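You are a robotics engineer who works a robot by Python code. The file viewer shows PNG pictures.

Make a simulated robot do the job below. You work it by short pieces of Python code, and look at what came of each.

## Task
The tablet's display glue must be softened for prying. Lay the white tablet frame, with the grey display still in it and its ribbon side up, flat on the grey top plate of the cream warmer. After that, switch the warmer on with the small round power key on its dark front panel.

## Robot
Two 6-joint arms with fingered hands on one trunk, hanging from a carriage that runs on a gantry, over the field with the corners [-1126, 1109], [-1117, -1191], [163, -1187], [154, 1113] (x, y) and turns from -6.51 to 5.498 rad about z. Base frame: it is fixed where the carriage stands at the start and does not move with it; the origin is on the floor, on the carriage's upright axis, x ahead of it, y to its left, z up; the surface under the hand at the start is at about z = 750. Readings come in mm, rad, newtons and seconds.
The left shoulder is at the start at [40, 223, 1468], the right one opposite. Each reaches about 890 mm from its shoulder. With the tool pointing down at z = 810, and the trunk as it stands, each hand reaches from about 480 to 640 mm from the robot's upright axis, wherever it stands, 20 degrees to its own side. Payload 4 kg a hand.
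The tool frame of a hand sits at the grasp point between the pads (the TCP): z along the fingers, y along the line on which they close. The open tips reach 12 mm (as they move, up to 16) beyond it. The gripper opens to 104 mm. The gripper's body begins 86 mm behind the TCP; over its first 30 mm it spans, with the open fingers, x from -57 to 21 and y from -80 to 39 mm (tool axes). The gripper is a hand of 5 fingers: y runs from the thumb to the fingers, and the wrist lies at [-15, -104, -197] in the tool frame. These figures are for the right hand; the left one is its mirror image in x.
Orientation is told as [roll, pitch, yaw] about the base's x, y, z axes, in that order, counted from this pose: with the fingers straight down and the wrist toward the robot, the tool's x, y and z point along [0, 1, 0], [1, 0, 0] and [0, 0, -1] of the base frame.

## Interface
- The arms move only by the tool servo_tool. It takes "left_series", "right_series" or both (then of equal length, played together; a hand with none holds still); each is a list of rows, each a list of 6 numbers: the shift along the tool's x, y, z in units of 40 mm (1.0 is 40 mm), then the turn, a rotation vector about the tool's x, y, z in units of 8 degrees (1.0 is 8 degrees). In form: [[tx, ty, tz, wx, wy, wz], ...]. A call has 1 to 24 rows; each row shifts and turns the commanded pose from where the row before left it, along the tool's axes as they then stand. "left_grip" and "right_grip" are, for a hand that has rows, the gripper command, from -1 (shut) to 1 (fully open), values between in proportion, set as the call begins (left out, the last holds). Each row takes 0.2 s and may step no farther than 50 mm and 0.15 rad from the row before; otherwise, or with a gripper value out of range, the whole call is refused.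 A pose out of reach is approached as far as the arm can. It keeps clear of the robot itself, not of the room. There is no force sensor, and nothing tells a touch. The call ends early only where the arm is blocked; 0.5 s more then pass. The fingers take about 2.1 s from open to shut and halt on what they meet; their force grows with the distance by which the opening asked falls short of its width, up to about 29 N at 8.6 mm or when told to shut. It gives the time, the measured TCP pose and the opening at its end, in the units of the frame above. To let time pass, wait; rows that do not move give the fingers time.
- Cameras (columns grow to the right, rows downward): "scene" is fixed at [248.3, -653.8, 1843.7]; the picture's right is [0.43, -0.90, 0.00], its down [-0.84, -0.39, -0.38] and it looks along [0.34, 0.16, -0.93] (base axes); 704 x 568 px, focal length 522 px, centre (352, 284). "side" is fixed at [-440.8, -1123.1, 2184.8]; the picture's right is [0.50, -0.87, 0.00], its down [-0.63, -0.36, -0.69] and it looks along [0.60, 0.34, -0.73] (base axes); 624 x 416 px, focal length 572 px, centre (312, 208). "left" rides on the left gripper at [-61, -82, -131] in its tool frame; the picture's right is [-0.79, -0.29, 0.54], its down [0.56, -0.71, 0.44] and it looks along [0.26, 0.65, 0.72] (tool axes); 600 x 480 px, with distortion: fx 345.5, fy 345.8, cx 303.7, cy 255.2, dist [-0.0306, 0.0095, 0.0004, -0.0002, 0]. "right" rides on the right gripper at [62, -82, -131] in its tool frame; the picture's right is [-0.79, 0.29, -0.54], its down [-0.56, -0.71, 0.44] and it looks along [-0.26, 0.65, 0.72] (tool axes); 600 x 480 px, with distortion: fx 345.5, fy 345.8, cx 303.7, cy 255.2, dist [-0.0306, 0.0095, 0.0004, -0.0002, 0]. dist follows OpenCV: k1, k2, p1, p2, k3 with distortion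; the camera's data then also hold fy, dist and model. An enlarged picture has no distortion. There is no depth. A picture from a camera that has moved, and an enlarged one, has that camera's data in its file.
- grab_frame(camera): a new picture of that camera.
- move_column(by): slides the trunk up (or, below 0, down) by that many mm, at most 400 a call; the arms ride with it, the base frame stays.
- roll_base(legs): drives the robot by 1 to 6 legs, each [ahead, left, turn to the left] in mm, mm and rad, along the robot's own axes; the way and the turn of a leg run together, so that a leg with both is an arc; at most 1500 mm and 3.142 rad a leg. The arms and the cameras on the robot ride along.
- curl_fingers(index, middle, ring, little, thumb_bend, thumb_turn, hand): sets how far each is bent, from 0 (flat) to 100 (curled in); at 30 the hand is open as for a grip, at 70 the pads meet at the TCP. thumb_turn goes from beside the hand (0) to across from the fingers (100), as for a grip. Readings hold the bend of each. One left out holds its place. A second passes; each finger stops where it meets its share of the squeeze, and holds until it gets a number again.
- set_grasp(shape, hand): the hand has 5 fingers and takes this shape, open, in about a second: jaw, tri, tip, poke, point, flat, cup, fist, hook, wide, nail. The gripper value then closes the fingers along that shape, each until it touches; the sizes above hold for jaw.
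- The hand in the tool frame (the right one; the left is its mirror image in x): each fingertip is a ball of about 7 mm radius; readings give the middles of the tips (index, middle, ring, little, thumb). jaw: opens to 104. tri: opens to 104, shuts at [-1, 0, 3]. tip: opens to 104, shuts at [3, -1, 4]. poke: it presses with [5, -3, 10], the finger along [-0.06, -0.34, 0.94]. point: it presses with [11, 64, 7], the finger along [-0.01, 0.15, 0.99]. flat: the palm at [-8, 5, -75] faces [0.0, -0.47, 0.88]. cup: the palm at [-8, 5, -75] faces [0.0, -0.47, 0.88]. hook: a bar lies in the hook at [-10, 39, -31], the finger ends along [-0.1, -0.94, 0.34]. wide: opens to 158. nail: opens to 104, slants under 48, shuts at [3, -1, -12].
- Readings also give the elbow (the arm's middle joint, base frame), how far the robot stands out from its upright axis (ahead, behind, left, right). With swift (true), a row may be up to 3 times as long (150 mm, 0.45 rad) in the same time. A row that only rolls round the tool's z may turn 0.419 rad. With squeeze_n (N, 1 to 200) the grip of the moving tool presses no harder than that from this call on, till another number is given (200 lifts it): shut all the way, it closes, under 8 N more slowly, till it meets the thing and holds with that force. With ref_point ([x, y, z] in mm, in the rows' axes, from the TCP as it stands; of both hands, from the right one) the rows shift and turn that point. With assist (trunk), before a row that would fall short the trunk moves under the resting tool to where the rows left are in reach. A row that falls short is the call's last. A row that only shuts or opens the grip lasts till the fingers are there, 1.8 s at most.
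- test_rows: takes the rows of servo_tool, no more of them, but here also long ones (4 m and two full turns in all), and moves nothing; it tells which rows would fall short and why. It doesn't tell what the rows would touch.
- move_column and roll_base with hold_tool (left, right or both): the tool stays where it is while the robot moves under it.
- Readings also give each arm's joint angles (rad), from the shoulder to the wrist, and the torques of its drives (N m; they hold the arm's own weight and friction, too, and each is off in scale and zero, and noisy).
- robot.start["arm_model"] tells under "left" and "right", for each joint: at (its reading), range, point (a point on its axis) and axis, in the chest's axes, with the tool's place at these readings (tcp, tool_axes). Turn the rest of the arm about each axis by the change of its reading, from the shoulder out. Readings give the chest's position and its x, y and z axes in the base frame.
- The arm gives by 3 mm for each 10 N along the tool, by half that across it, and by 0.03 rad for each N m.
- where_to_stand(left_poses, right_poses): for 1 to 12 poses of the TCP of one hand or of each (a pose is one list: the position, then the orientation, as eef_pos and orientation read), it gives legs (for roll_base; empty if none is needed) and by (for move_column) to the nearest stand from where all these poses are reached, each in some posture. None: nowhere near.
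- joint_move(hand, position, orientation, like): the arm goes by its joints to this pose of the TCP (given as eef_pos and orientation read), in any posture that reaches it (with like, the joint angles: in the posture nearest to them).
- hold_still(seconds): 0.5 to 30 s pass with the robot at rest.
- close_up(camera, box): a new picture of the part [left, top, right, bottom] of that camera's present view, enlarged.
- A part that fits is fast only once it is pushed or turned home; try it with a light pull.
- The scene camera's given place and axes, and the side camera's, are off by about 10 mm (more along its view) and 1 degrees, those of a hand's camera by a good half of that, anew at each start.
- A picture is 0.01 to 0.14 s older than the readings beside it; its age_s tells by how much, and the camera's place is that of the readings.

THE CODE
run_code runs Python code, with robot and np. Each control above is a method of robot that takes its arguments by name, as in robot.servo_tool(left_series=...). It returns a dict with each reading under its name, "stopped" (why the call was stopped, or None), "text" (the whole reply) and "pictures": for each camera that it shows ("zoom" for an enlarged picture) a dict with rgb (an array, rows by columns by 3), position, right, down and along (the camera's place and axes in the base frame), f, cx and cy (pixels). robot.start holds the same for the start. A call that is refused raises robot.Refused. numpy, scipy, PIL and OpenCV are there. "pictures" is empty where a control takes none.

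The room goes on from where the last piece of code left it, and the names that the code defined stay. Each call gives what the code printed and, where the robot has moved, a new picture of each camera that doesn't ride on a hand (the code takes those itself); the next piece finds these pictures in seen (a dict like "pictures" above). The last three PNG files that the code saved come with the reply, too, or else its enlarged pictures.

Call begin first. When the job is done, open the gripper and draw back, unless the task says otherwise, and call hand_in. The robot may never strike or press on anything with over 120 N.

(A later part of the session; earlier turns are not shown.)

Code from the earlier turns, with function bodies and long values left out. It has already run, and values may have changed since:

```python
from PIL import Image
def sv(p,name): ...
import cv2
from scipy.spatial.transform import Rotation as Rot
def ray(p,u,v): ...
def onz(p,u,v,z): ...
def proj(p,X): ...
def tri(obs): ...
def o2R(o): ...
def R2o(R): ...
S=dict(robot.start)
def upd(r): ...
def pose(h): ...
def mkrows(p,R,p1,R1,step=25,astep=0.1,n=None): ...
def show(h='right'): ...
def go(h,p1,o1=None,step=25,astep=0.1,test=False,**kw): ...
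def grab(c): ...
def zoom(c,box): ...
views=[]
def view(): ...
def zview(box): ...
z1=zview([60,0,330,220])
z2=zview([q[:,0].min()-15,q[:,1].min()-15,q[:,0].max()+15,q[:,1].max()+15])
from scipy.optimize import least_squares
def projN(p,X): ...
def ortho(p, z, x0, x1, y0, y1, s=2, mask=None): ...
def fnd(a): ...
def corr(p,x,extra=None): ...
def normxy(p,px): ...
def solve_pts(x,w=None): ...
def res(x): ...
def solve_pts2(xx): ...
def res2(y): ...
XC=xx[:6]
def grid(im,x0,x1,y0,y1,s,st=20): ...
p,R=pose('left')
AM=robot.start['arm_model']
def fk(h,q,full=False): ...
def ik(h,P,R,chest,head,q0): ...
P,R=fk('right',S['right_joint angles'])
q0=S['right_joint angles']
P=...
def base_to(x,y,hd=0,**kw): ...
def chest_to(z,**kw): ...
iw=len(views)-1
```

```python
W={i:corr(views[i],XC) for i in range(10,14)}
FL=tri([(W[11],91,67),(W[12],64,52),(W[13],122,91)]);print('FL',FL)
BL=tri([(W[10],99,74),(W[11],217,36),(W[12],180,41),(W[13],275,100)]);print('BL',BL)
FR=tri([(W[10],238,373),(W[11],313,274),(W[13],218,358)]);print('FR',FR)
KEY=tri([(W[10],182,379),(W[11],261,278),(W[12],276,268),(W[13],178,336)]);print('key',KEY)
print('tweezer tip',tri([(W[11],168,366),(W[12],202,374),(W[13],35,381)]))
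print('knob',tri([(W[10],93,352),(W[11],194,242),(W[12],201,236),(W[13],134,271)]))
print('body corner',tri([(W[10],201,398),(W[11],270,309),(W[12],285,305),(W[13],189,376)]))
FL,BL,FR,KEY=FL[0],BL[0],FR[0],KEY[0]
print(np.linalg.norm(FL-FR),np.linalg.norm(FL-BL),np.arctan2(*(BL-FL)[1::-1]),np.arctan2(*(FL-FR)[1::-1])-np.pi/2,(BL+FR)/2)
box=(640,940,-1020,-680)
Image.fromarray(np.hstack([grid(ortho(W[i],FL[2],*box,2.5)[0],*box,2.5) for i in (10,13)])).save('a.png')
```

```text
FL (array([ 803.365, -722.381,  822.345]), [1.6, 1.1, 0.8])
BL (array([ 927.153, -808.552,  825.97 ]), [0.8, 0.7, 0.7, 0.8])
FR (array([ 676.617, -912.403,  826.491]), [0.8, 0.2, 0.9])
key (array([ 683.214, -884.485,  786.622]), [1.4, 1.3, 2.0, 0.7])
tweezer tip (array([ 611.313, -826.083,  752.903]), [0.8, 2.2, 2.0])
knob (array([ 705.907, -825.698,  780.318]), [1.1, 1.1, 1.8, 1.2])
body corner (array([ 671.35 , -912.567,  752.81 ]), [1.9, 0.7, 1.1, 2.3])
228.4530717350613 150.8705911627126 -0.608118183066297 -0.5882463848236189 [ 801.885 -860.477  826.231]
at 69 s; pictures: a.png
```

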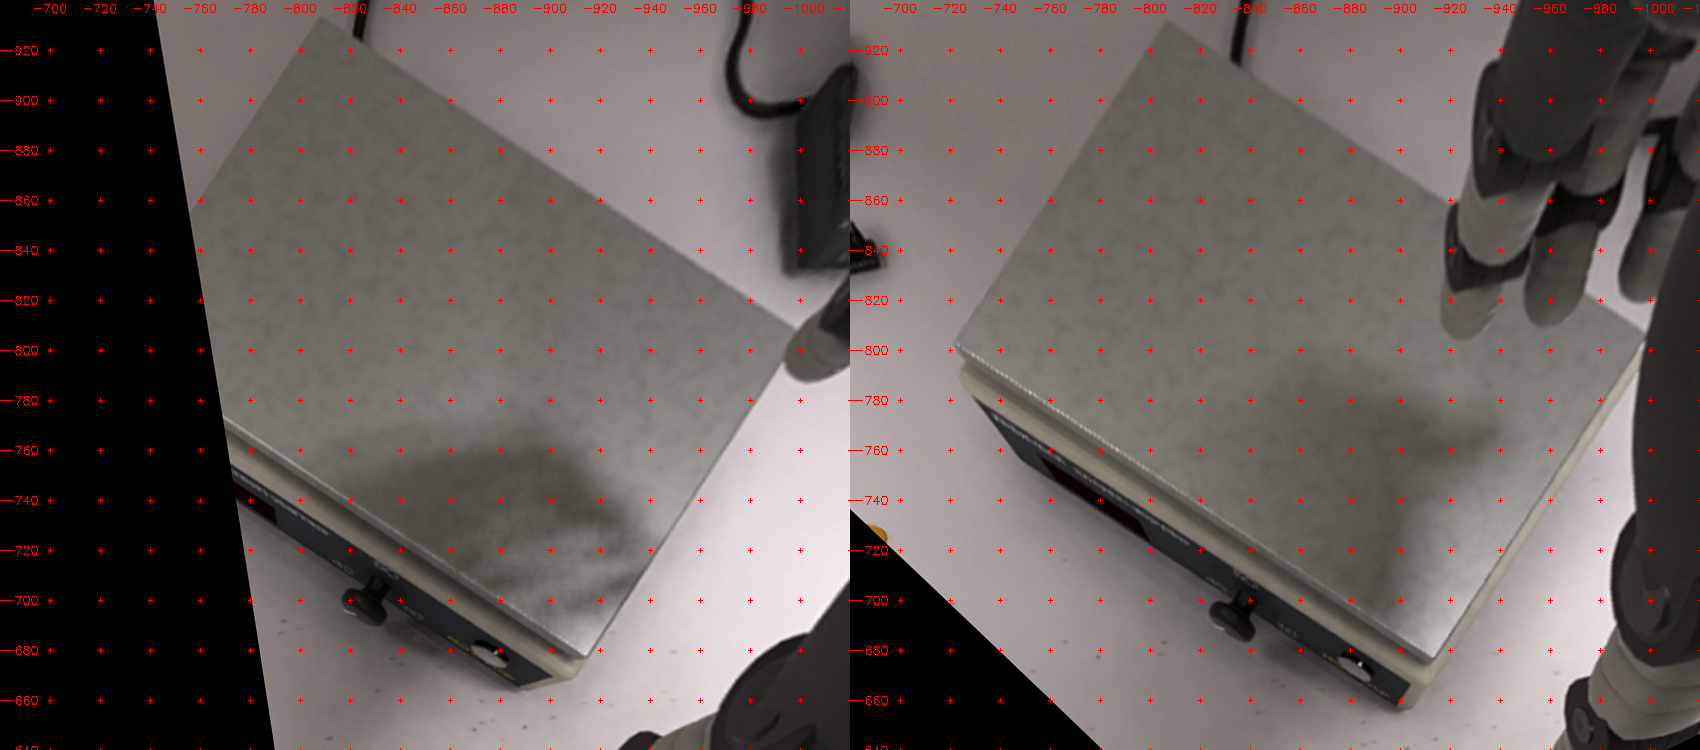

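```python
go('right',[650,-730,930],[0,0,0])
base_to(-50,-445); base_to(-50,-40)
show('left')
go('right',[484.7,-266,830],[0,0,0],right_grip=0.56)
upd(robot.hold_still(seconds=0.6)); p=view(); sv(p,'a.png'); print(S['right_fingertips'],S['right_joint angles'])
box=(400,620,-400,-150)
Image.fromarray(grid(ortho(corr(p,XC),757.5,*box,3.5)[0],*box,3.5)).save('b.png')
```

```text
right t 71.1 pos [648.1, -727.6, 933.4] ori [0.005, 0.0, -0.008] w 94.0 stopped None
base [-54.3, -447.3, 0.005] None
right t 73.0 pos [445.0, -730.1, 932.1] ori [0.004, 0.003, 0.001] w 94.0 stopped None
base [-50.6, -37.5, 0.002] None
right t 75.8 pos [449.2, -322.8, 933.6] ori [0.003, 0.002, -0.002] w 94.0 stopped None
left t 75.8 pos [381.6, 362.4, 1018.8] ori [-0.001, -0.002, -0.001] w 103.8 stopped None
right t 77.8 pos [486.1, -265.2, 829.7] ori [0.003, 0.002, -0.002] w 123.4 stopped None
[[12.4, 67.2, -1.6], [-9.1, 68.8, -1.6], [-32.3, 69.0, -4.8], [-56.8, 63.4, -24.5], [0.2, -68.8, -3.3]] [0.154, -0.115, 0.0, 1.581, -0.113, -1.091, 0.002]
at 78 s; pictures: scene, side, a.png, b.png
```

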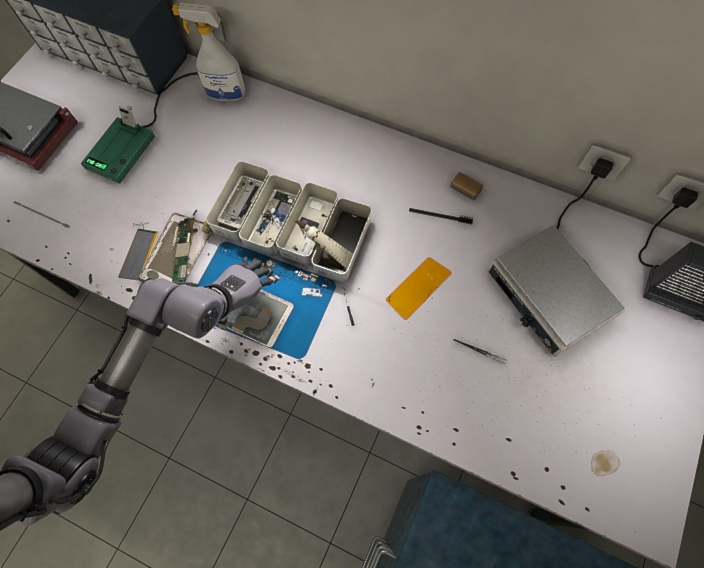

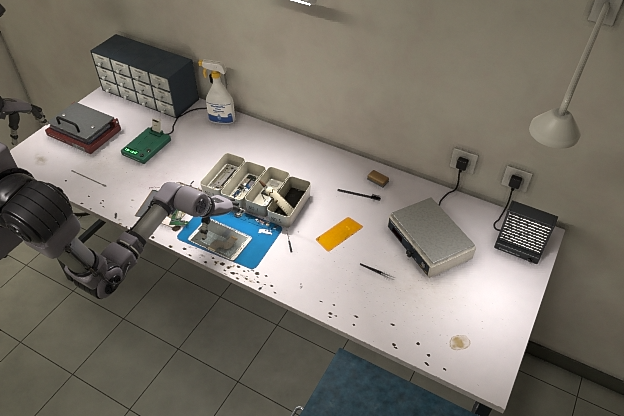

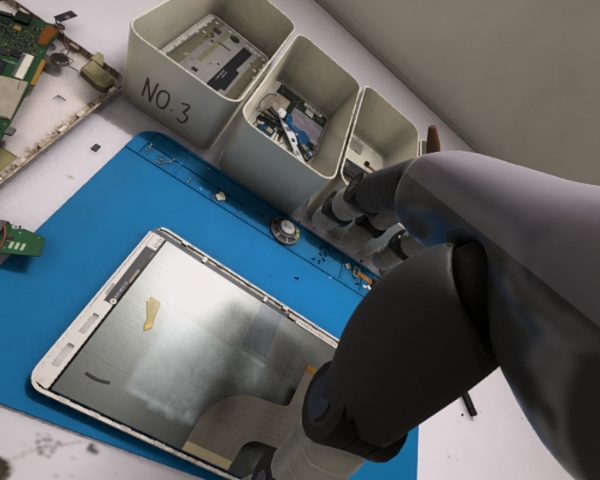

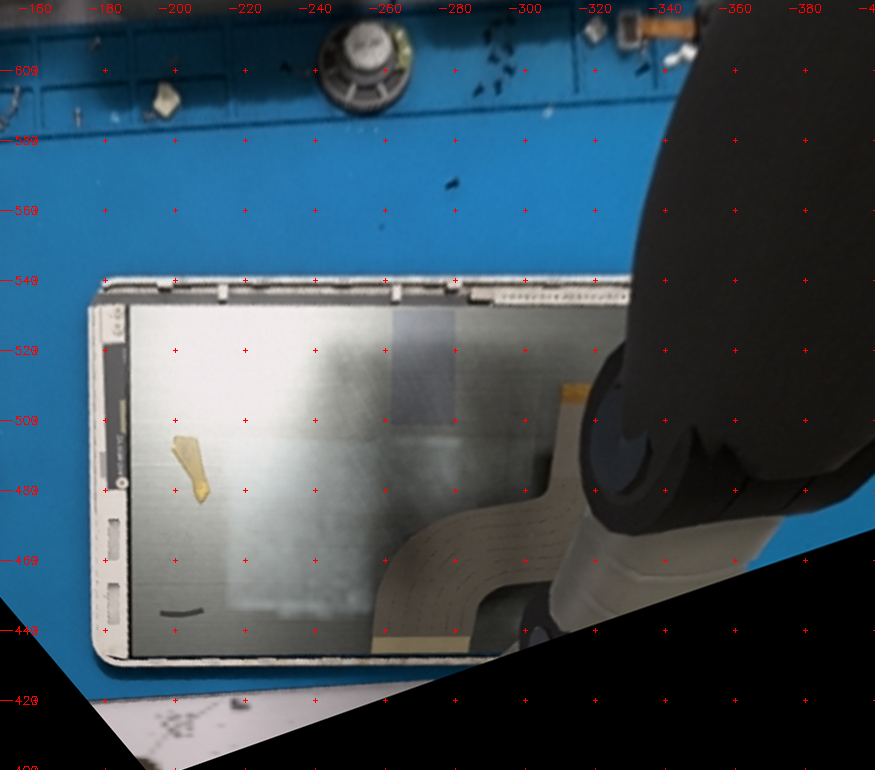

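```python
def tips(h='right'):
    p,R=pose(h); return (np.array(S[h+'_fingertips'])@R.T+p).round(1)
def st(h='right'):
    print('  tips',tips(h)[[0,1,2,4]].tolist(),'tq',S[h+'_joint torques'])
OG=[0,-0.012,0]
go('right',[485.3,-266,785],OG,step=12,right_grip=0.52); st()
go('right',[485.3,-266,768],OG,step=6); st()
go('right',[485.3,-266,763],OG,step=3); st()
sv(view(),'a.png'); sv(zoom('side',[180,205,270,275]),'b.png')
```

```text
right t 79.7 pos [485.1, -265.6, 786.4] ori [-0.002, -0.01, -0.003] w 121.5 stopped None
  tips [[551.6, -254.2, 789.3], [552.6, -276.3, 787.9], [552.1, -297.8, 791.1], [418.8, -265.6, 788.7]] tq [11.34, -0.83, -0.17, 7.69, -0.86, 0.86, -0.05]
right t 80.8 pos [486.5, -265.6, 768.3] ori [0.001, -0.017, 0.007] w 120.7 stopped None
  tips [[552.9, -253.5, 771.7], [552.8, -275.4, 770.1], [553.7, -297.1, 773.4], [417.7, -266.4, 770.2]] tq [12.7, -1.37, 0.07, 8.41, -0.89, 0.72, -0.01]
right t 81.4 pos [485.6, -268.1, 761.2] ori [0.001, -0.01, -0.001] w 120.7 stopped None
  tips [[552.1, -256.6, 764.2], [551.9, -278.5, 762.6], [552.6, -300.2, 765.8], [416.8, -268.3, 763.6]] tq [12.05, -0.73, 0.08, 8.07, -0.93, 0.82, 0.0]
at 81 s; pictures: scene, side, a.png, b.png
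```

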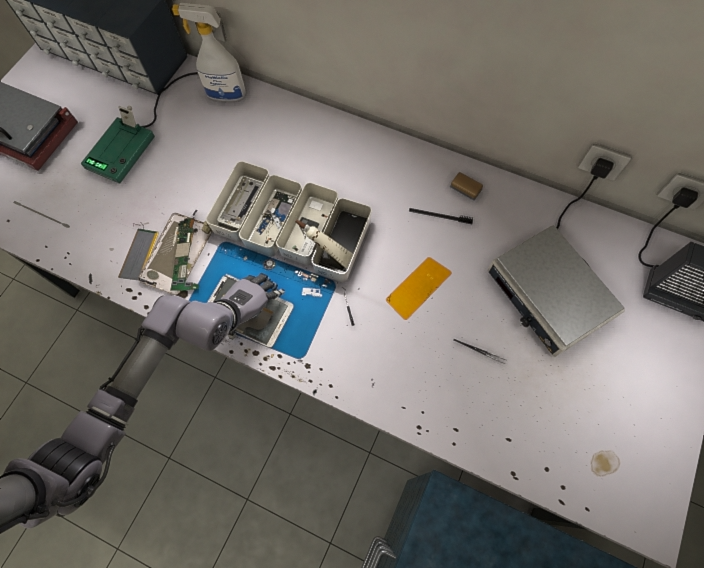

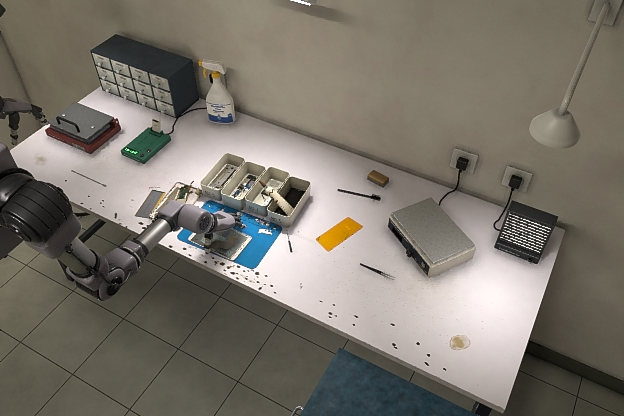

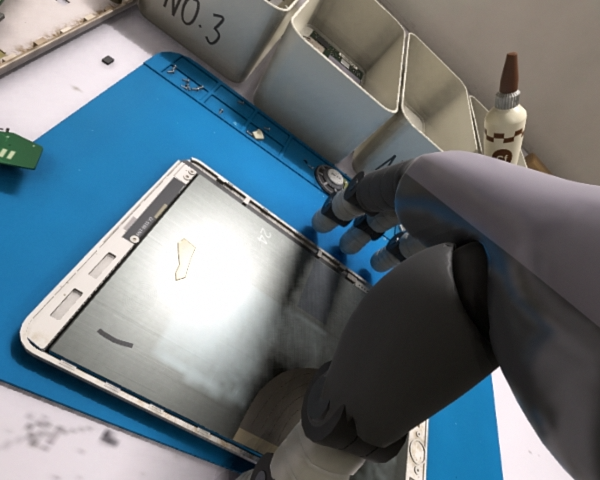

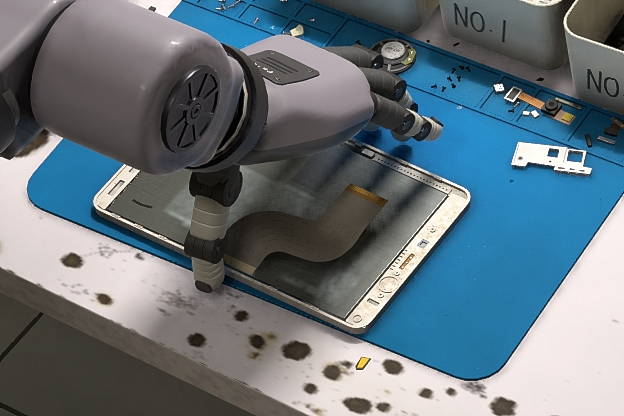

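```python
def rel(d,h='right',n=None,step=4,rv=None,quiet=False,**kw):
    p,R=pose(h); R1=R if rv is None else Rot.from_rotvec(rv).as_matrix()@R
    rows=mkrows(p,R,p+np.array(d,float),R1,step,0.05,n)
    for i in range(0,len(rows),24):
        r=upd(robot.servo_tool(**{h+'_series':rows[i:i+24]},**kw))
        if r['stopped']: print('STOP',r['stopped']);break
    if not quiet: show(h); st(h)
    return r
rel([0.5,1.5,-3.5],n=2)
r=upd(robot.servo_tool(right_series=[[0]*6]*6,right_grip=0.1,squeeze_n=14)); show(); st(); print(S['right_fingertips'],S['right_bend'])
sv(view(),'a.png'); sv(zoom('side',[180,205,270,275]),'b.png')
```

```text
right t 82.2 pos [484.3, -265.5, 757.7] ori [-0.001, -0.01, -0.001] w 120.7 stopped None
  tips [[550.8, -254.0, 760.7], [550.6, -275.9, 759.1], [551.3, -297.6, 762.4], [415.5, -265.7, 760.1]] tq [11.61, -1.64, 0.1, 7.71, -0.9, 0.88, 0.0]
right t 84.0 pos [486.3, -266.7, 761.3] ori [-0.002, -0.017, 0.0] w 105.2 stopped None
  tips [[544.6, -255.8, 758.9], [546.7, -275.7, 759.9], [541.0, -297.6, 762.0], [425.5, -267.3, 759.0]] tq [8.86, -0.85, 0.3, 5.1, -0.43, 0.26, -0.08]
[[10.9, 58.3, 3.4], [-9.0, 60.4, 2.4], [-30.9, 54.7, 0.3], [-53.6, 49.8, -16.3], [-0.6, -60.8, 1.3]] [30.0, 30.0, 33.0, 37.0, 33.0, 98.0]
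at 84 s; pictures: scene, side, a.png, b.png
```

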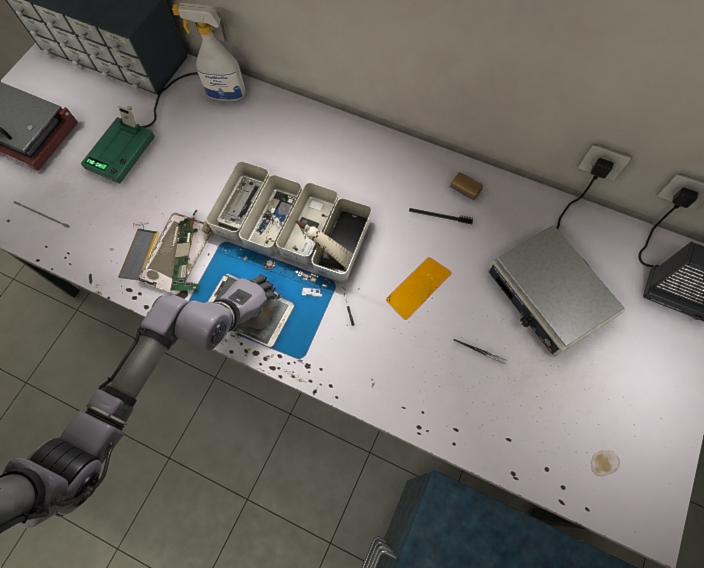

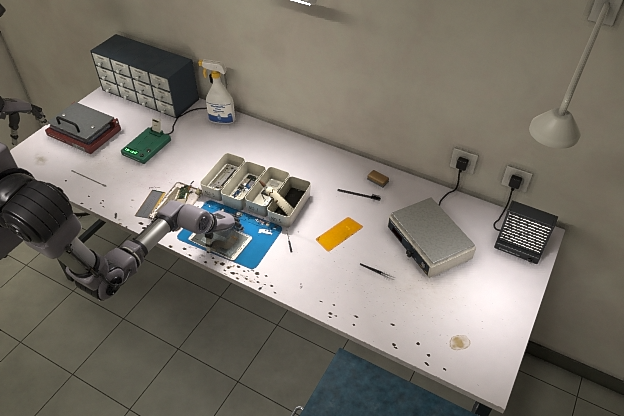

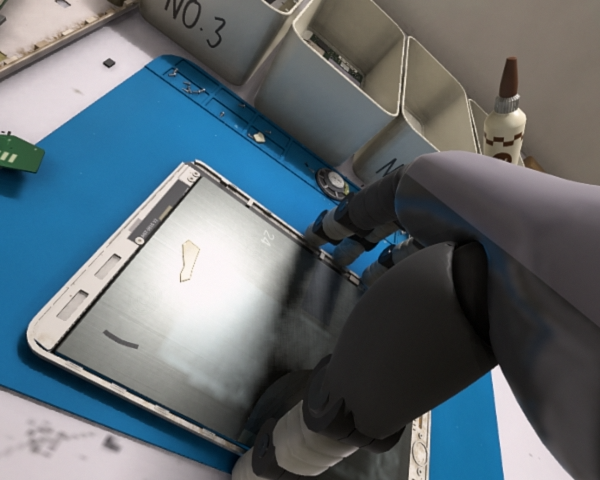

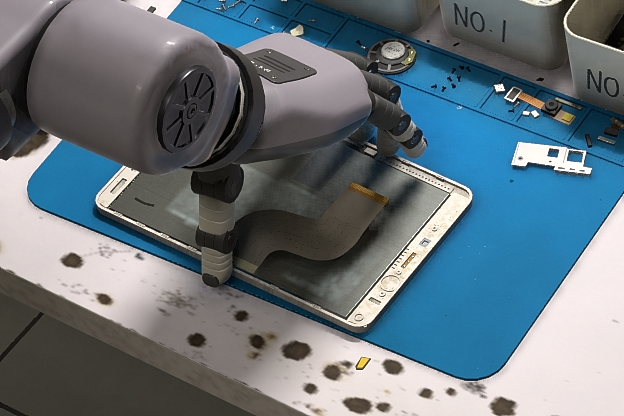

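```python
g0=views[-1]
rel([0,0,10],n=8)
upd(robot.hold_still(seconds=1.0)); show(); st(); print(S['right_fingertips'],S['right_bend'])
sv(view(),'a.png'); sv(zoom('side',[180,205,270,275]),'b.png')
```

```text
right t 86.5 pos [484.4, -265.7, 768.4] ori [-0.002, -0.006, 0.0] w 94.4 stopped None
  tips [[534.4, -256.4, 763.3], [540.8, -275.8, 764.9], [534.2, -295.9, 768.0], [436.5, -265.3, 764.6]] tq [11.06, -1.7, 0.06, 6.41, -0.66, 0.5, -0.01]
right t 87.5 pos [483.7, -265.4, 769.2] ori [-0.002, -0.008, 0.0] w 92.9 stopped None
  tips [[527.6, -256.5, 762.2], [536.6, -275.3, 765.9], [533.5, -295.6, 768.9], [437.9, -266.1, 764.5]] tq [10.07, -1.06, 0.16, 6.35, -0.62, 0.33, -0.09]
[[8.9, 43.8, 7.3], [-9.9, 52.9, 3.7], [-30.2, 49.8, 0.8], [-53.7, 46.9, -13.8], [-0.7, -45.8, 4.3]] [38.0, 35.0, 37.0, 38.0, 36.0, 99.0]
at 88 s; pictures: scene, side, a.png, b.png
```

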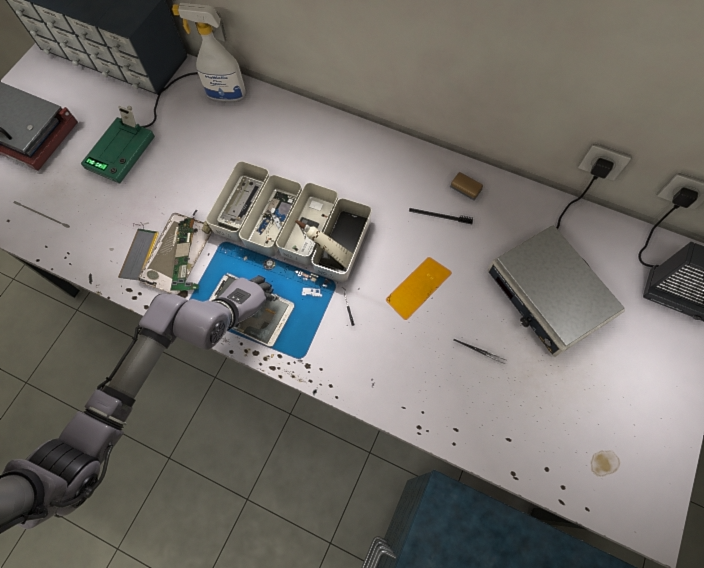

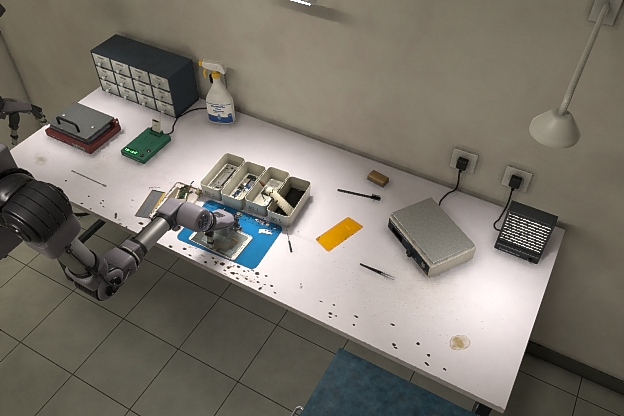

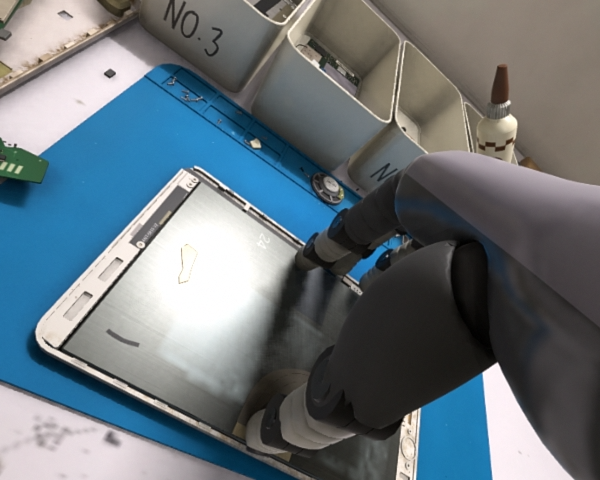

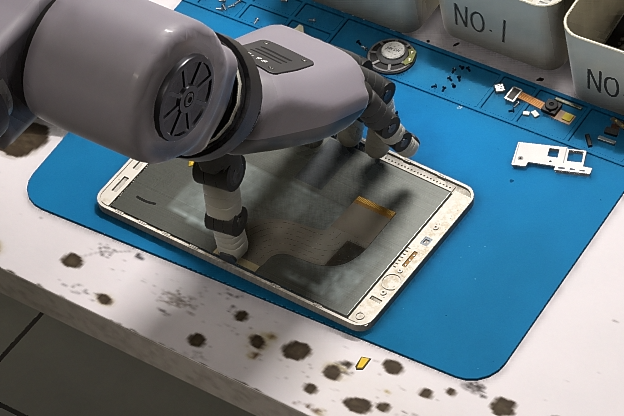

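```python
rel([0,0,30],n=4,right_grip=0.28)
r=upd(robot.servo_tool(right_series=[[0]*6]*3,right_grip=0.52)); show()
go('right',[440,-320,840],[0,0.1,0]); upd(robot.hold_still(seconds=0.6))
p=view()
box=(400,620,-400,-150)
Image.fromarray(grid(ortho(corr(p,XC),757.5,*box,3.5)[0],*box,3.5)).save('a.png')
sv(zview([285,185,405,295]),'b.png')
sv(zoom('side',[180,190,270,270]),'c.png')
```

```text
right t 89.4 pos [484.7, -265.0, 796.3] ori [-0.002, -0.008, -0.002] w 97.6 stopped None
  tips [[541.7, -254.1, 793.6], [541.9, -275.6, 792.8], [542.5, -295.3, 795.5], [426.0, -265.2, 794.0]] tq [12.8, -0.59, -0.1, 7.9, -0.77, 0.7, -0.07]
right t 90.8 pos [484.7, -265.1, 796.1] ori [-0.002, -0.008, 0.0] w 119.6 stopped None
right t 92.2 pos [440.5, -319.1, 841.1] ori [0.002, 0.093, -0.001] w 119.7 stopped None
at 93 s; pictures: scene, side, a.png, b.png, c.png
```

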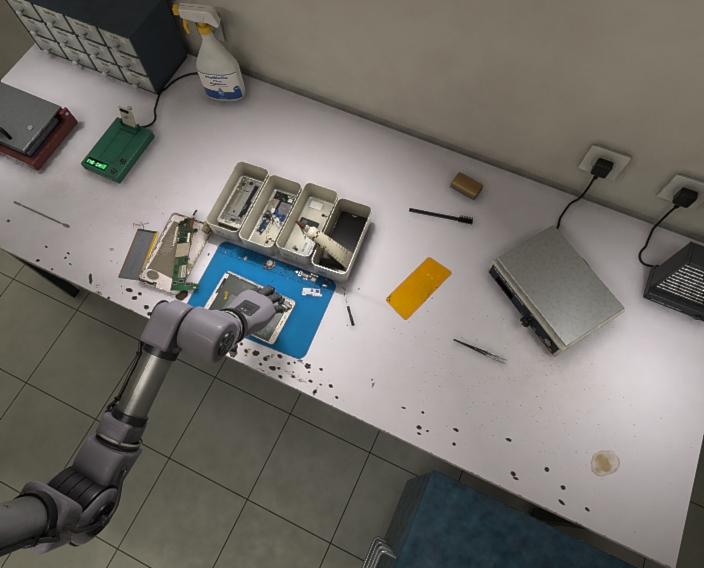

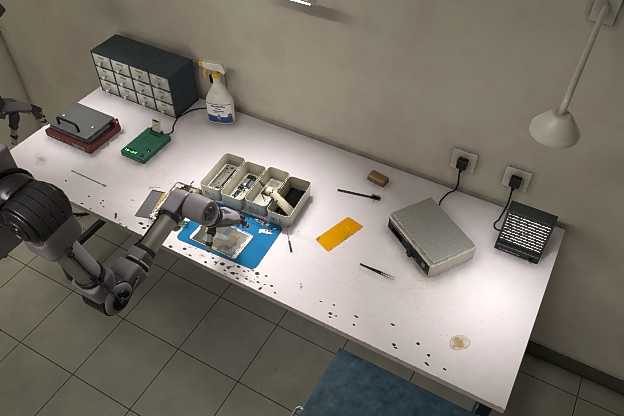

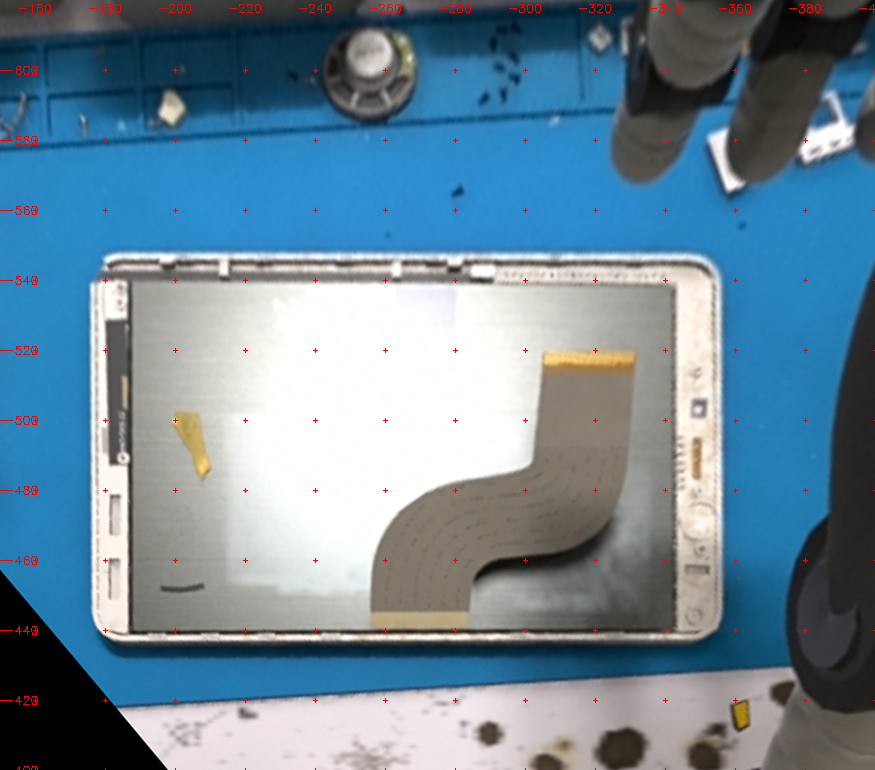

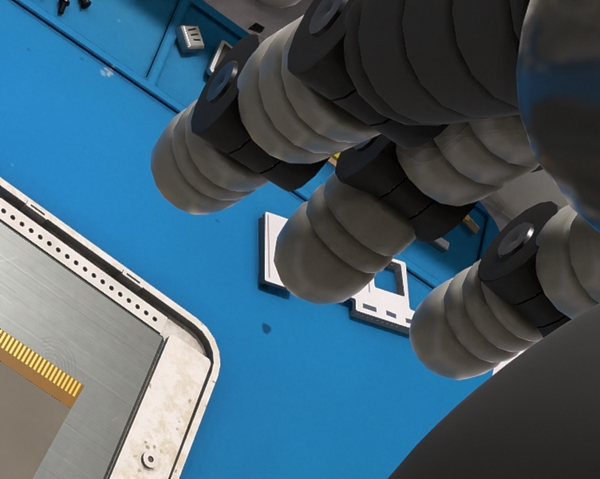

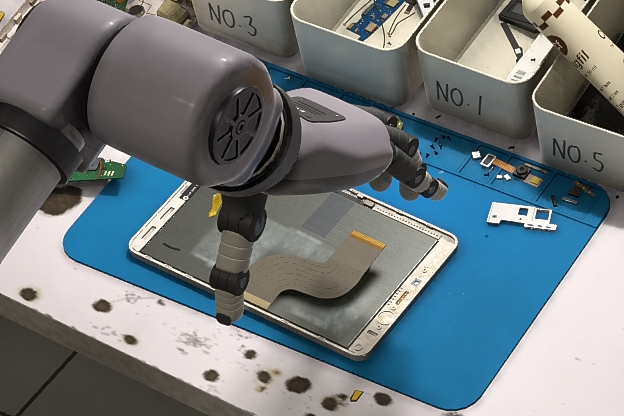

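```python
go('right',[492.5,-266,790],[0,0,0]); 
def settle(P,O,h='right',it=2):
    for k in range(it):
        p,R=pose(h)
        if np.linalg.norm(p-np.array(P))<0.8 and np.linalg.norm(Rot.from_matrix(R.T@o2R(O)).as_rotvec())<0.004: break
        r=upd(robot.servo_tool(**{h+'_series':mkrows(p,R,np.array(P,float),o2R(O),n=1)+[[0]*6]}))
    show(h)
go('right',[492.5,-266,766],[0,0,0],step=8); settle([492.5,-266,765],[0,0,0]); st()
for k in range(12):
    rel([0,0,-1],n=1,quiet=True)
    print(k,S['right_eef_pos'],S['right_orientation'],tips()[[0,1,2,4],2],S['right_joint torques'])
    if k>4 and S['right_joint torques'][3]<4.5: break
sv(view(),'a.png'); sv(zoom('side',[180,205,270,275]),'b.png')
```

```text
right t 94.1 pos [491.9, -267.6, 786.9] ori [0.001, 0.008, -0.003] w 119.7 stopped None
right t 95.1 pos [492.8, -266.1, 767.1] ori [-0.005, -0.008, -0.001] w 119.7 stopped None
right t 96.2 pos [490.5, -265.6, 766.1] ori [0.005, -0.001, -0.002] w 119.7 stopped None
  tips [[556.9, -253.3, 767.4], [556.9, -275.6, 767.4], [557.8, -298.1, 770.4], [423.3, -265.2, 769.1]] tq [12.26, -0.87, 0.45, 8.66, -0.79, 0.85, -0.03]
0 [491.0, -264.9, 763.9] [0.005, -0.001, -0.002] [765.2 765.2 768.2 766.9] [12.97, -0.42, 0.18, 7.99, -0.83, 0.84, -0.01]
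1 [491.2, -264.9, 761.7] [0.005, -0.001, -0.002] [763.  763.  766.  764.7] [12.99, -0.76, 0.08, 8.14, -0.78, 0.85, -0.04]
2 [491.5, -264.9, 762.0] [0.005, -0.001, -0.002] [763.3 763.3 766.3 765. ] [12.66, -0.92, 0.16, 8.12, -0.87, 0.81, -0.09]
3 [492.6, -267.0, 760.3] [0.005, -0.001, -0.002] [761.6 761.6 764.6 763.3] [11.93, -1.33, 0.38, 8.18, -0.94, 0.84, 0.0]
4 [491.4, -265.9, 759.0] [0.005, -0.001, -0.002] [760.3 760.3 763.3 762. ] [13.23, -0.74, 0.08, 7.76, -0.85, 0.81, 0.03]
5 [491.6, -265.5, 758.8] [0.005, -0.003, -0.002] [760.3 760.2 763.2 761.7] [12.85, -0.73, 0.03, 7.65, -0.95, 0.76, -0.02]
6 [491.1, -265.8, 758.5] [0.003, -0.006, -0.002] [760.1 760.2 763.2 761.2] [11.33, -0.54, 0.0, 7.31, -0.85, 0.57, -0.1]
7 [491.6, -266.7, 758.0] [0.004, -0.005, -0.001] [759.6 759.6 762.6 760.8] [11.1, -0.96, -0.06, 7.2, -0.81, 0.52, 0.01]
8 [492.0, -266.6, 757.6] [0.002, -0.013, -0.002] [759.7 759.7 762.8 759.8] [9.83, -1.46, 0.28, 5.43, -0.67, 0.2, -0.02]
9 [492.8, -265.6, 757.8] [0.003, -0.013, -0.002] [759.9 759.9 763.  760. ] [9.95, -1.73, 0.01, 5.46, -0.53, 0.24, -0.05]
10 [493.0, -265.6, 757.4] [0.002, -0.02, -0.002] [760.  760.  763.1 759.2] [8.49, -0.59, 0.32, 3.55, -0.44, -0.12, -0.14]
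at 101 s; pictures: scene, side, a.png, b.png
```

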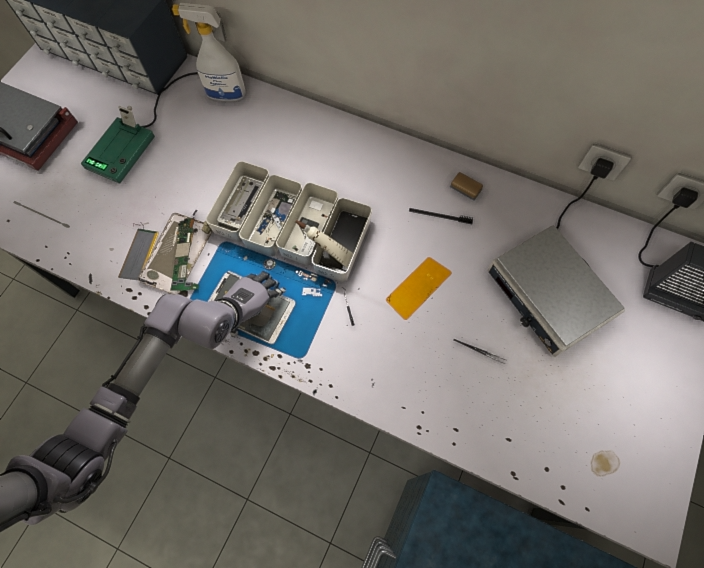

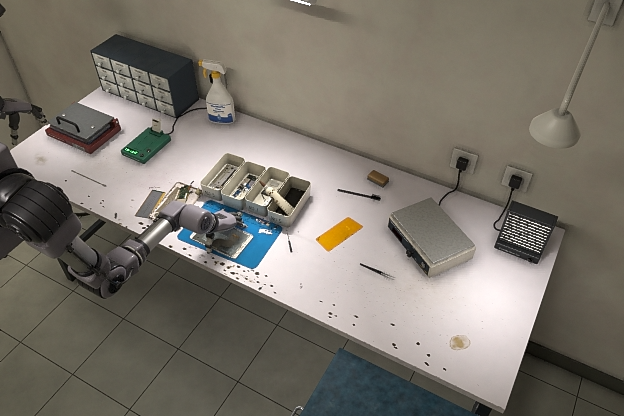

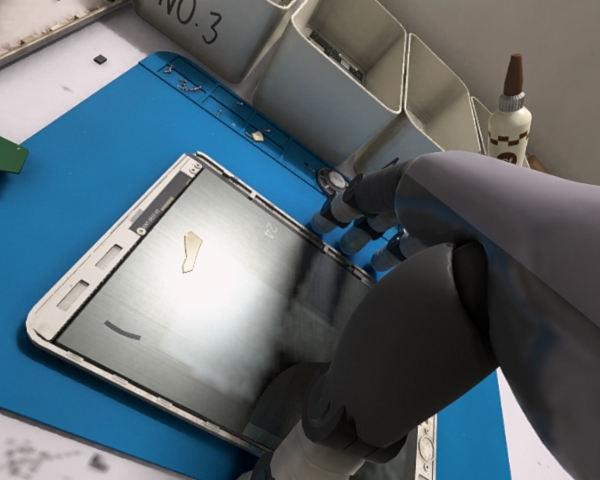

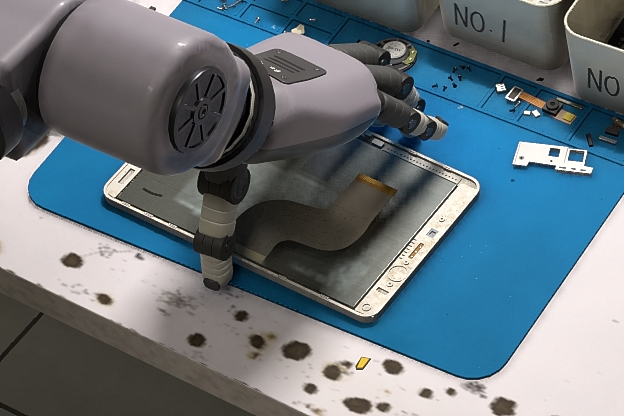

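```python
rel([0,0,1],n=1,squeeze_n=8)
r=upd(robot.curl_fingers(ring=12,little=2,hand='right')); show(); st(); print(S['right_fingertips'],S['right_bend'])
r=upd(robot.curl_fingers(index=36,middle=36,thumb_bend=38,hand='right')); show(); st(); print(S['right_fingertips'],S['right_bend'])
upd(robot.hold_still(seconds=1.0)); show(); st(); print(S['right_fingertips'],S['right_bend'])
sv(view(),'a.png'); sv(zoom('side',[180,205,270,275]),'b.png');sv(zview([270,180,410,300]),'c.png')
```

```text
right t 101.9 pos [493.0, -265.6, 757.6] ori [0.0, -0.017, -0.002] w 119.6 stopped None
  tips [[559.4, -253.3, 759.9], [559.3, -275.6, 760.0], [560.3, -298.0, 763.1], [426.2, -265.2, 759.3]] tq [10.3, -1.71, -0.09, 4.93, -0.51, 0.1, -0.01]
right t 102.9 pos [493.3, -265.5, 757.7] ori [0.0, -0.017, -0.004] w 119.1 stopped None
  tips [[559.7, -253.4, 760.0], [559.6, -275.7, 760.1], [569.6, -298.4, 767.0], [425.6, -265.4, 759.4]] tq [10.05, -1.09, 0.3, 4.84, -0.34, 0.15, -0.04]
[[12.4, 66.4, -1.2], [-9.9, 66.4, -1.3], [-32.6, 76.6, -8.0], [-57.5, 62.9, -23.9], [-0.2, -67.7, -2.9]] [26.0, 26.0, 17.0, 19.0, 1.0, 97.0]
right t 104.0 pos [494.2, -266.4, 758.7] ori [0.002, -0.015, -0.004] w 110.9 stopped None
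  tips [[553.8, -255.5, 757.8], [559.4, -276.9, 759.9], [576.6, -300.2, 772.1], [428.3, -266.0, 758.5]] tq [8.21, -1.03, 0.29, 4.04, -0.4, -0.26, -0.09]
[[11.1, 59.5, 1.8], [-10.2, 65.3, -0.2], [-33.4, 82.7, -12.2], [-57.5, 68.3, -29.3], [0.1, -65.9, -0.8]] [31.0, 27.0, 12.0, 12.0, 6.0, 97.0]
right t 105.1 pos [494.1, -266.3, 758.4] ori [0.004, -0.012, -0.003] w 110.8 stopped None
  tips [[553.6, -255.4, 757.4], [560.6, -276.7, 758.8], [578.6, -301.1, 770.5], [428.2, -266.0, 758.4]] tq [8.74, -1.14, 0.41, 4.51, -0.4, -0.32, -0.11]
[[11.1, 59.5, 1.8], [-10.2, 66.5, 0.4], [-34.5, 84.7, -11.2], [-59.5, 73.7, -35.6], [0.1, -65.9, -0.8]] [31.0, 27.0, 12.0, 1.0, 5.0, 97.0]
at 105 s; pictures: scene, side, a.png, b.png, c.png
```

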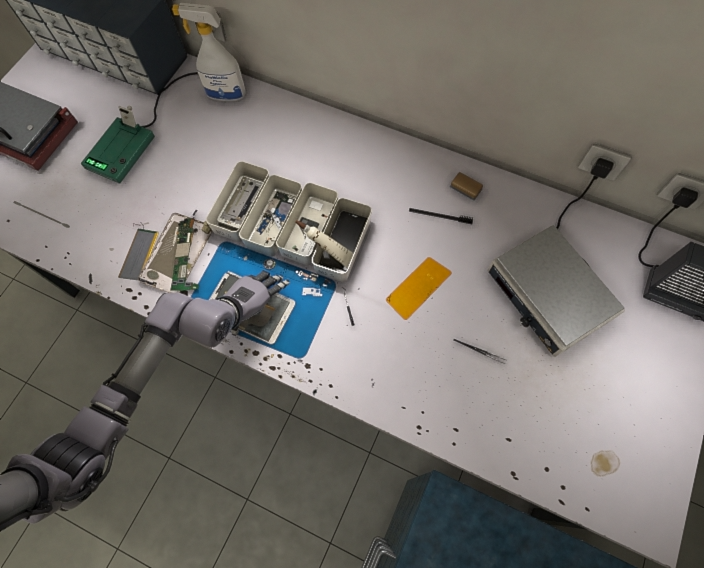

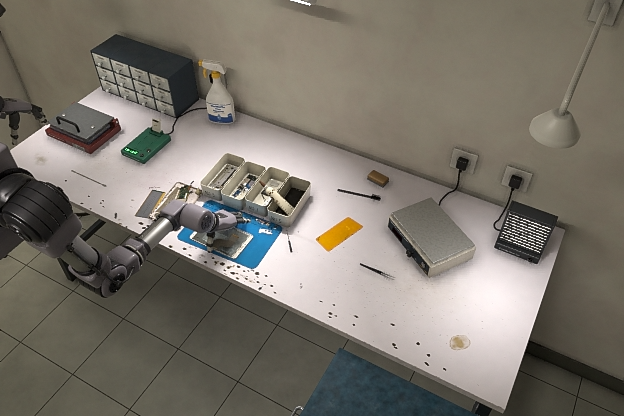

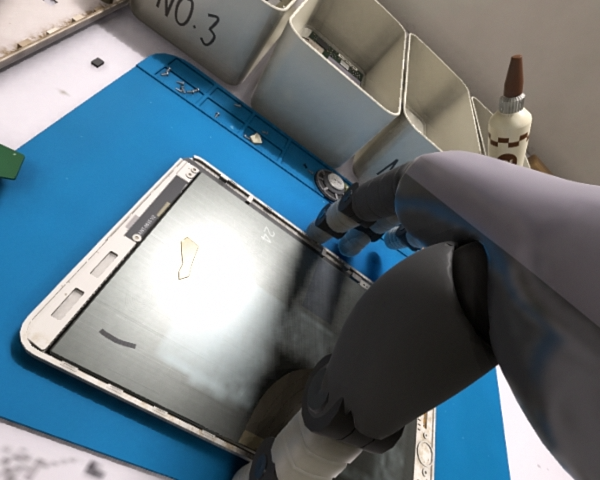

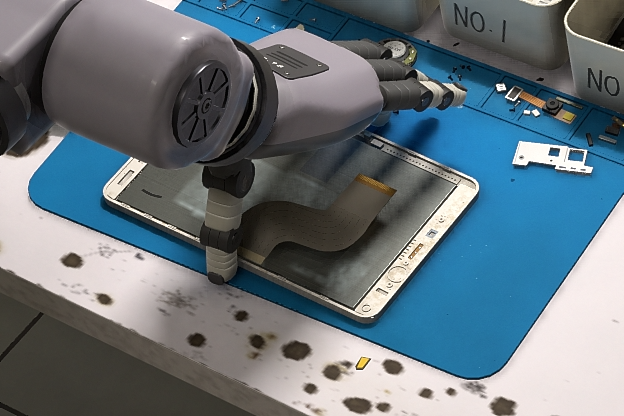

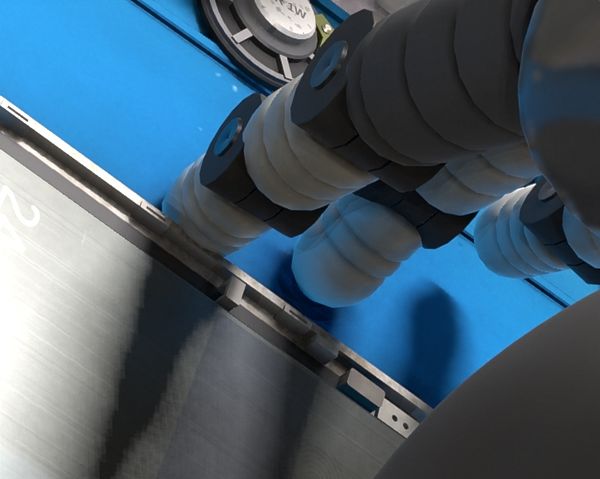

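```python
rel([0,0,0.5],n=1,squeeze_n=14)
r=upd(robot.curl_fingers(middle=36,thumb_bend=38,hand='right')); show(); st(); print(S['right_fingertips'],S['right_bend'])
upd(robot.hold_still(seconds=1.0)); show(); st(); print(S['right_fingertips'],S['right_bend'])
sv(view(),'a.png'); sv(zoom('side',[180,205,270,275]),'b.png');sv(zview([270,180,410,300]),'c.png')
```

```text
right t 105.8 pos [493.2, -265.6, 759.3] ori [0.004, -0.013, -0.004] w 110.3 stopped None
  tips [[552.8, -254.7, 758.3], [559.7, -276.1, 759.7], [577.6, -300.5, 771.5], [428.3, -265.4, 759.3]] tq [9.29, -0.91, 0.14, 5.34, -0.47, -0.34, -0.2]
right t 107.1 pos [493.6, -265.5, 759.6] ori [0.004, -0.017, -0.001] w 113.2 stopped None
  tips [[553.0, -254.7, 758.6], [557.2, -275.8, 760.9], [578.1, -300.1, 772.1], [424.4, -266.4, 759.9]] tq [7.96, -1.04, 0.15, 4.9, -0.61, -0.41, -0.11]
[[10.9, 59.4, 2.1], [-10.2, 63.6, -0.3], [-34.5, 84.7, -11.2], [-60.3, 75.9, -36.8], [-1.0, -69.2, -1.5]] [31.0, 27.0, 12.0, 0.0, 12.0, 97.0]
right t 108.1 pos [493.3, -265.5, 759.5] ori [0.004, -0.019, -0.001] w 113.4 stopped None
  tips [[552.7, -254.7, 758.6], [556.9, -275.8, 761.0], [577.7, -300.1, 772.2], [424.1, -265.3, 761.0]] tq [8.4, -1.19, 0.18, 4.91, -0.58, -0.37, -0.07]
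[[10.9, 59.4, 2.1], [-10.2, 63.6, -0.3], [-34.5, 84.7, -11.2], [-60.3, 75.9, -36.8], [0.1, -69.2, -2.8]] [31.0, 28.0, 12.0, 0.0, 5.0, 97.0]
at 109 s; pictures: scene, side, a.png, b.png, c.png
```

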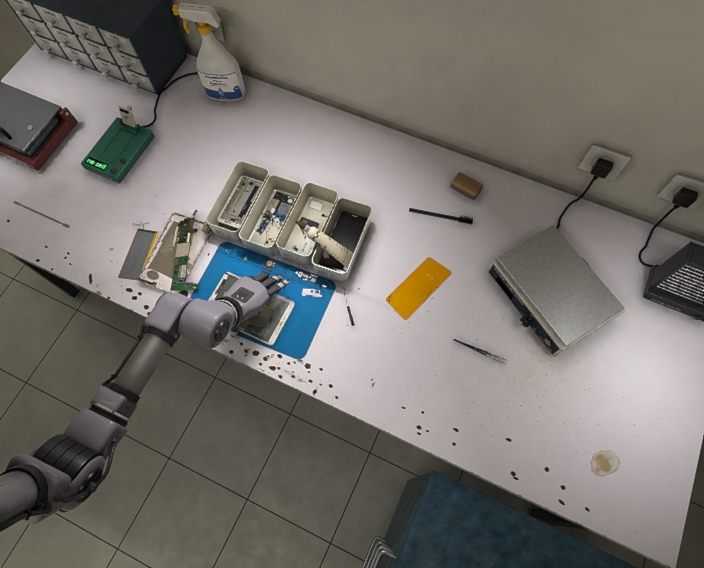

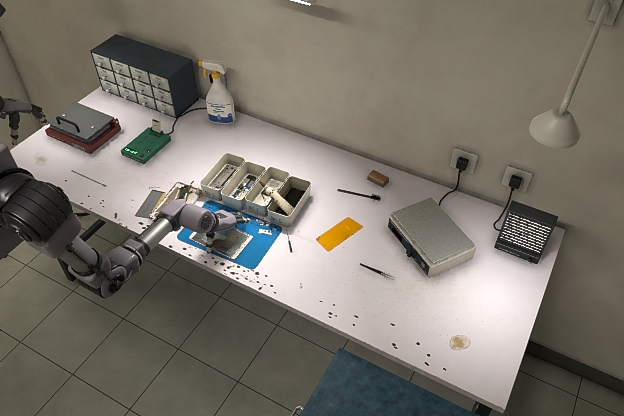

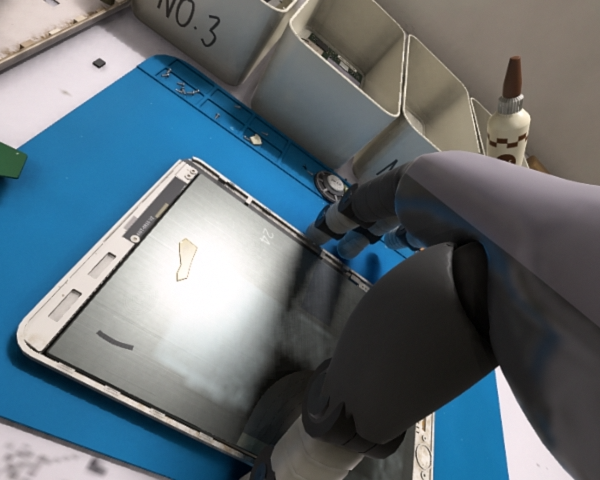

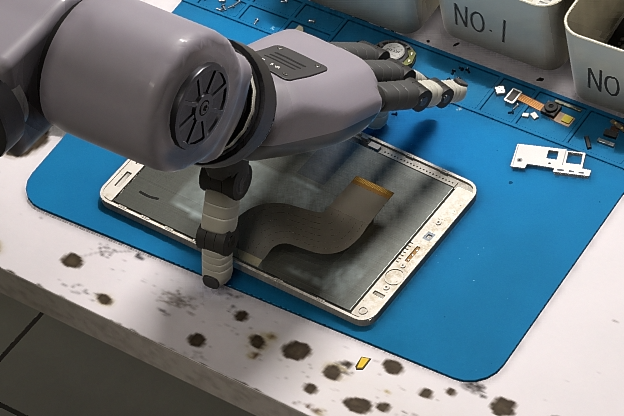

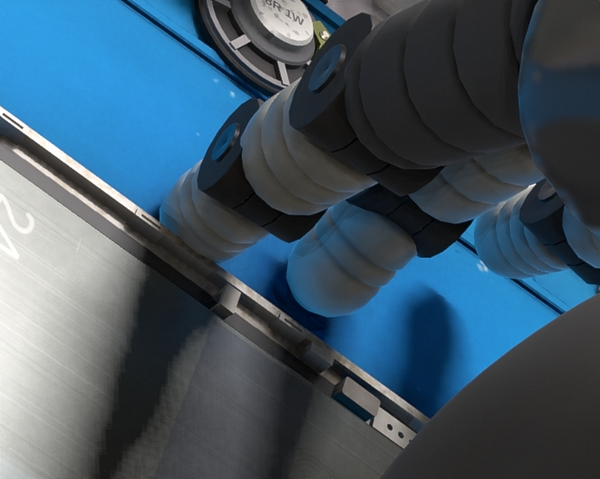

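```python
r=upd(robot.curl_fingers(index=24,middle=24,hand='right'))
rel([0,0,40],n=6)
r=upd(robot.set_grasp(shape='wide',hand='right'))
z2c=corr(z2,XC)
def vslice(p,P0,dirv,L,z0,z1,s=8):
    t=np.arange(int(L*s))/s; zs=z1-np.arange(int((z1-z0)*s))/s
    Z,T=np.meshgrid(zs,t,indexing='ij')
    Pts=np.array([P0[0],P0[1],0])+T[...,None]*np.array([dirv[0],dirv[1],0])+Z[...,None]*np.array([0,0,1])
    uv=projN(p,Pts).astype(np.float32)
    im=cv2.remap(p['rgb'],uv[...,0],uv[...,1],cv2.INTER_CUBIC)
    for z in range(int(z0),int(z1)+1,2):
        v=int((z1-z)*s);cv2.line(im,(0,v),(20,v),(255,0,0),1);cv2.putText(im,str(z),(22,v+4),0,0.4,(255,0,0),1)
        for u in range(100,im.shape[1],150): cv2.line(im,(u,v),(u+6,v),(255,0,0),1)
    return im
Image.fromarray(np.vstack([vslice(z2c,(429.3,-165),(0,-1),200,740,768),vslice(corr(z1,XC),(429.3,-165),(0,-1),200,740,768)])).save('a.png')
```

```text
right t 111.9 pos [488.9, -266.1, 796.8] ori [0.003, -0.003, -0.002] w 121.5 stopped None
  tips [[553.8, -254.3, 796.5], [558.0, -276.6, 794.2], [573.5, -300.8, 808.2], [418.0, -265.6, 800.2]] tq [12.54, -1.61, 0.28, 7.82, -0.84, 0.79, -0.05]
at 113 s; pictures: scene, side, a.png
```

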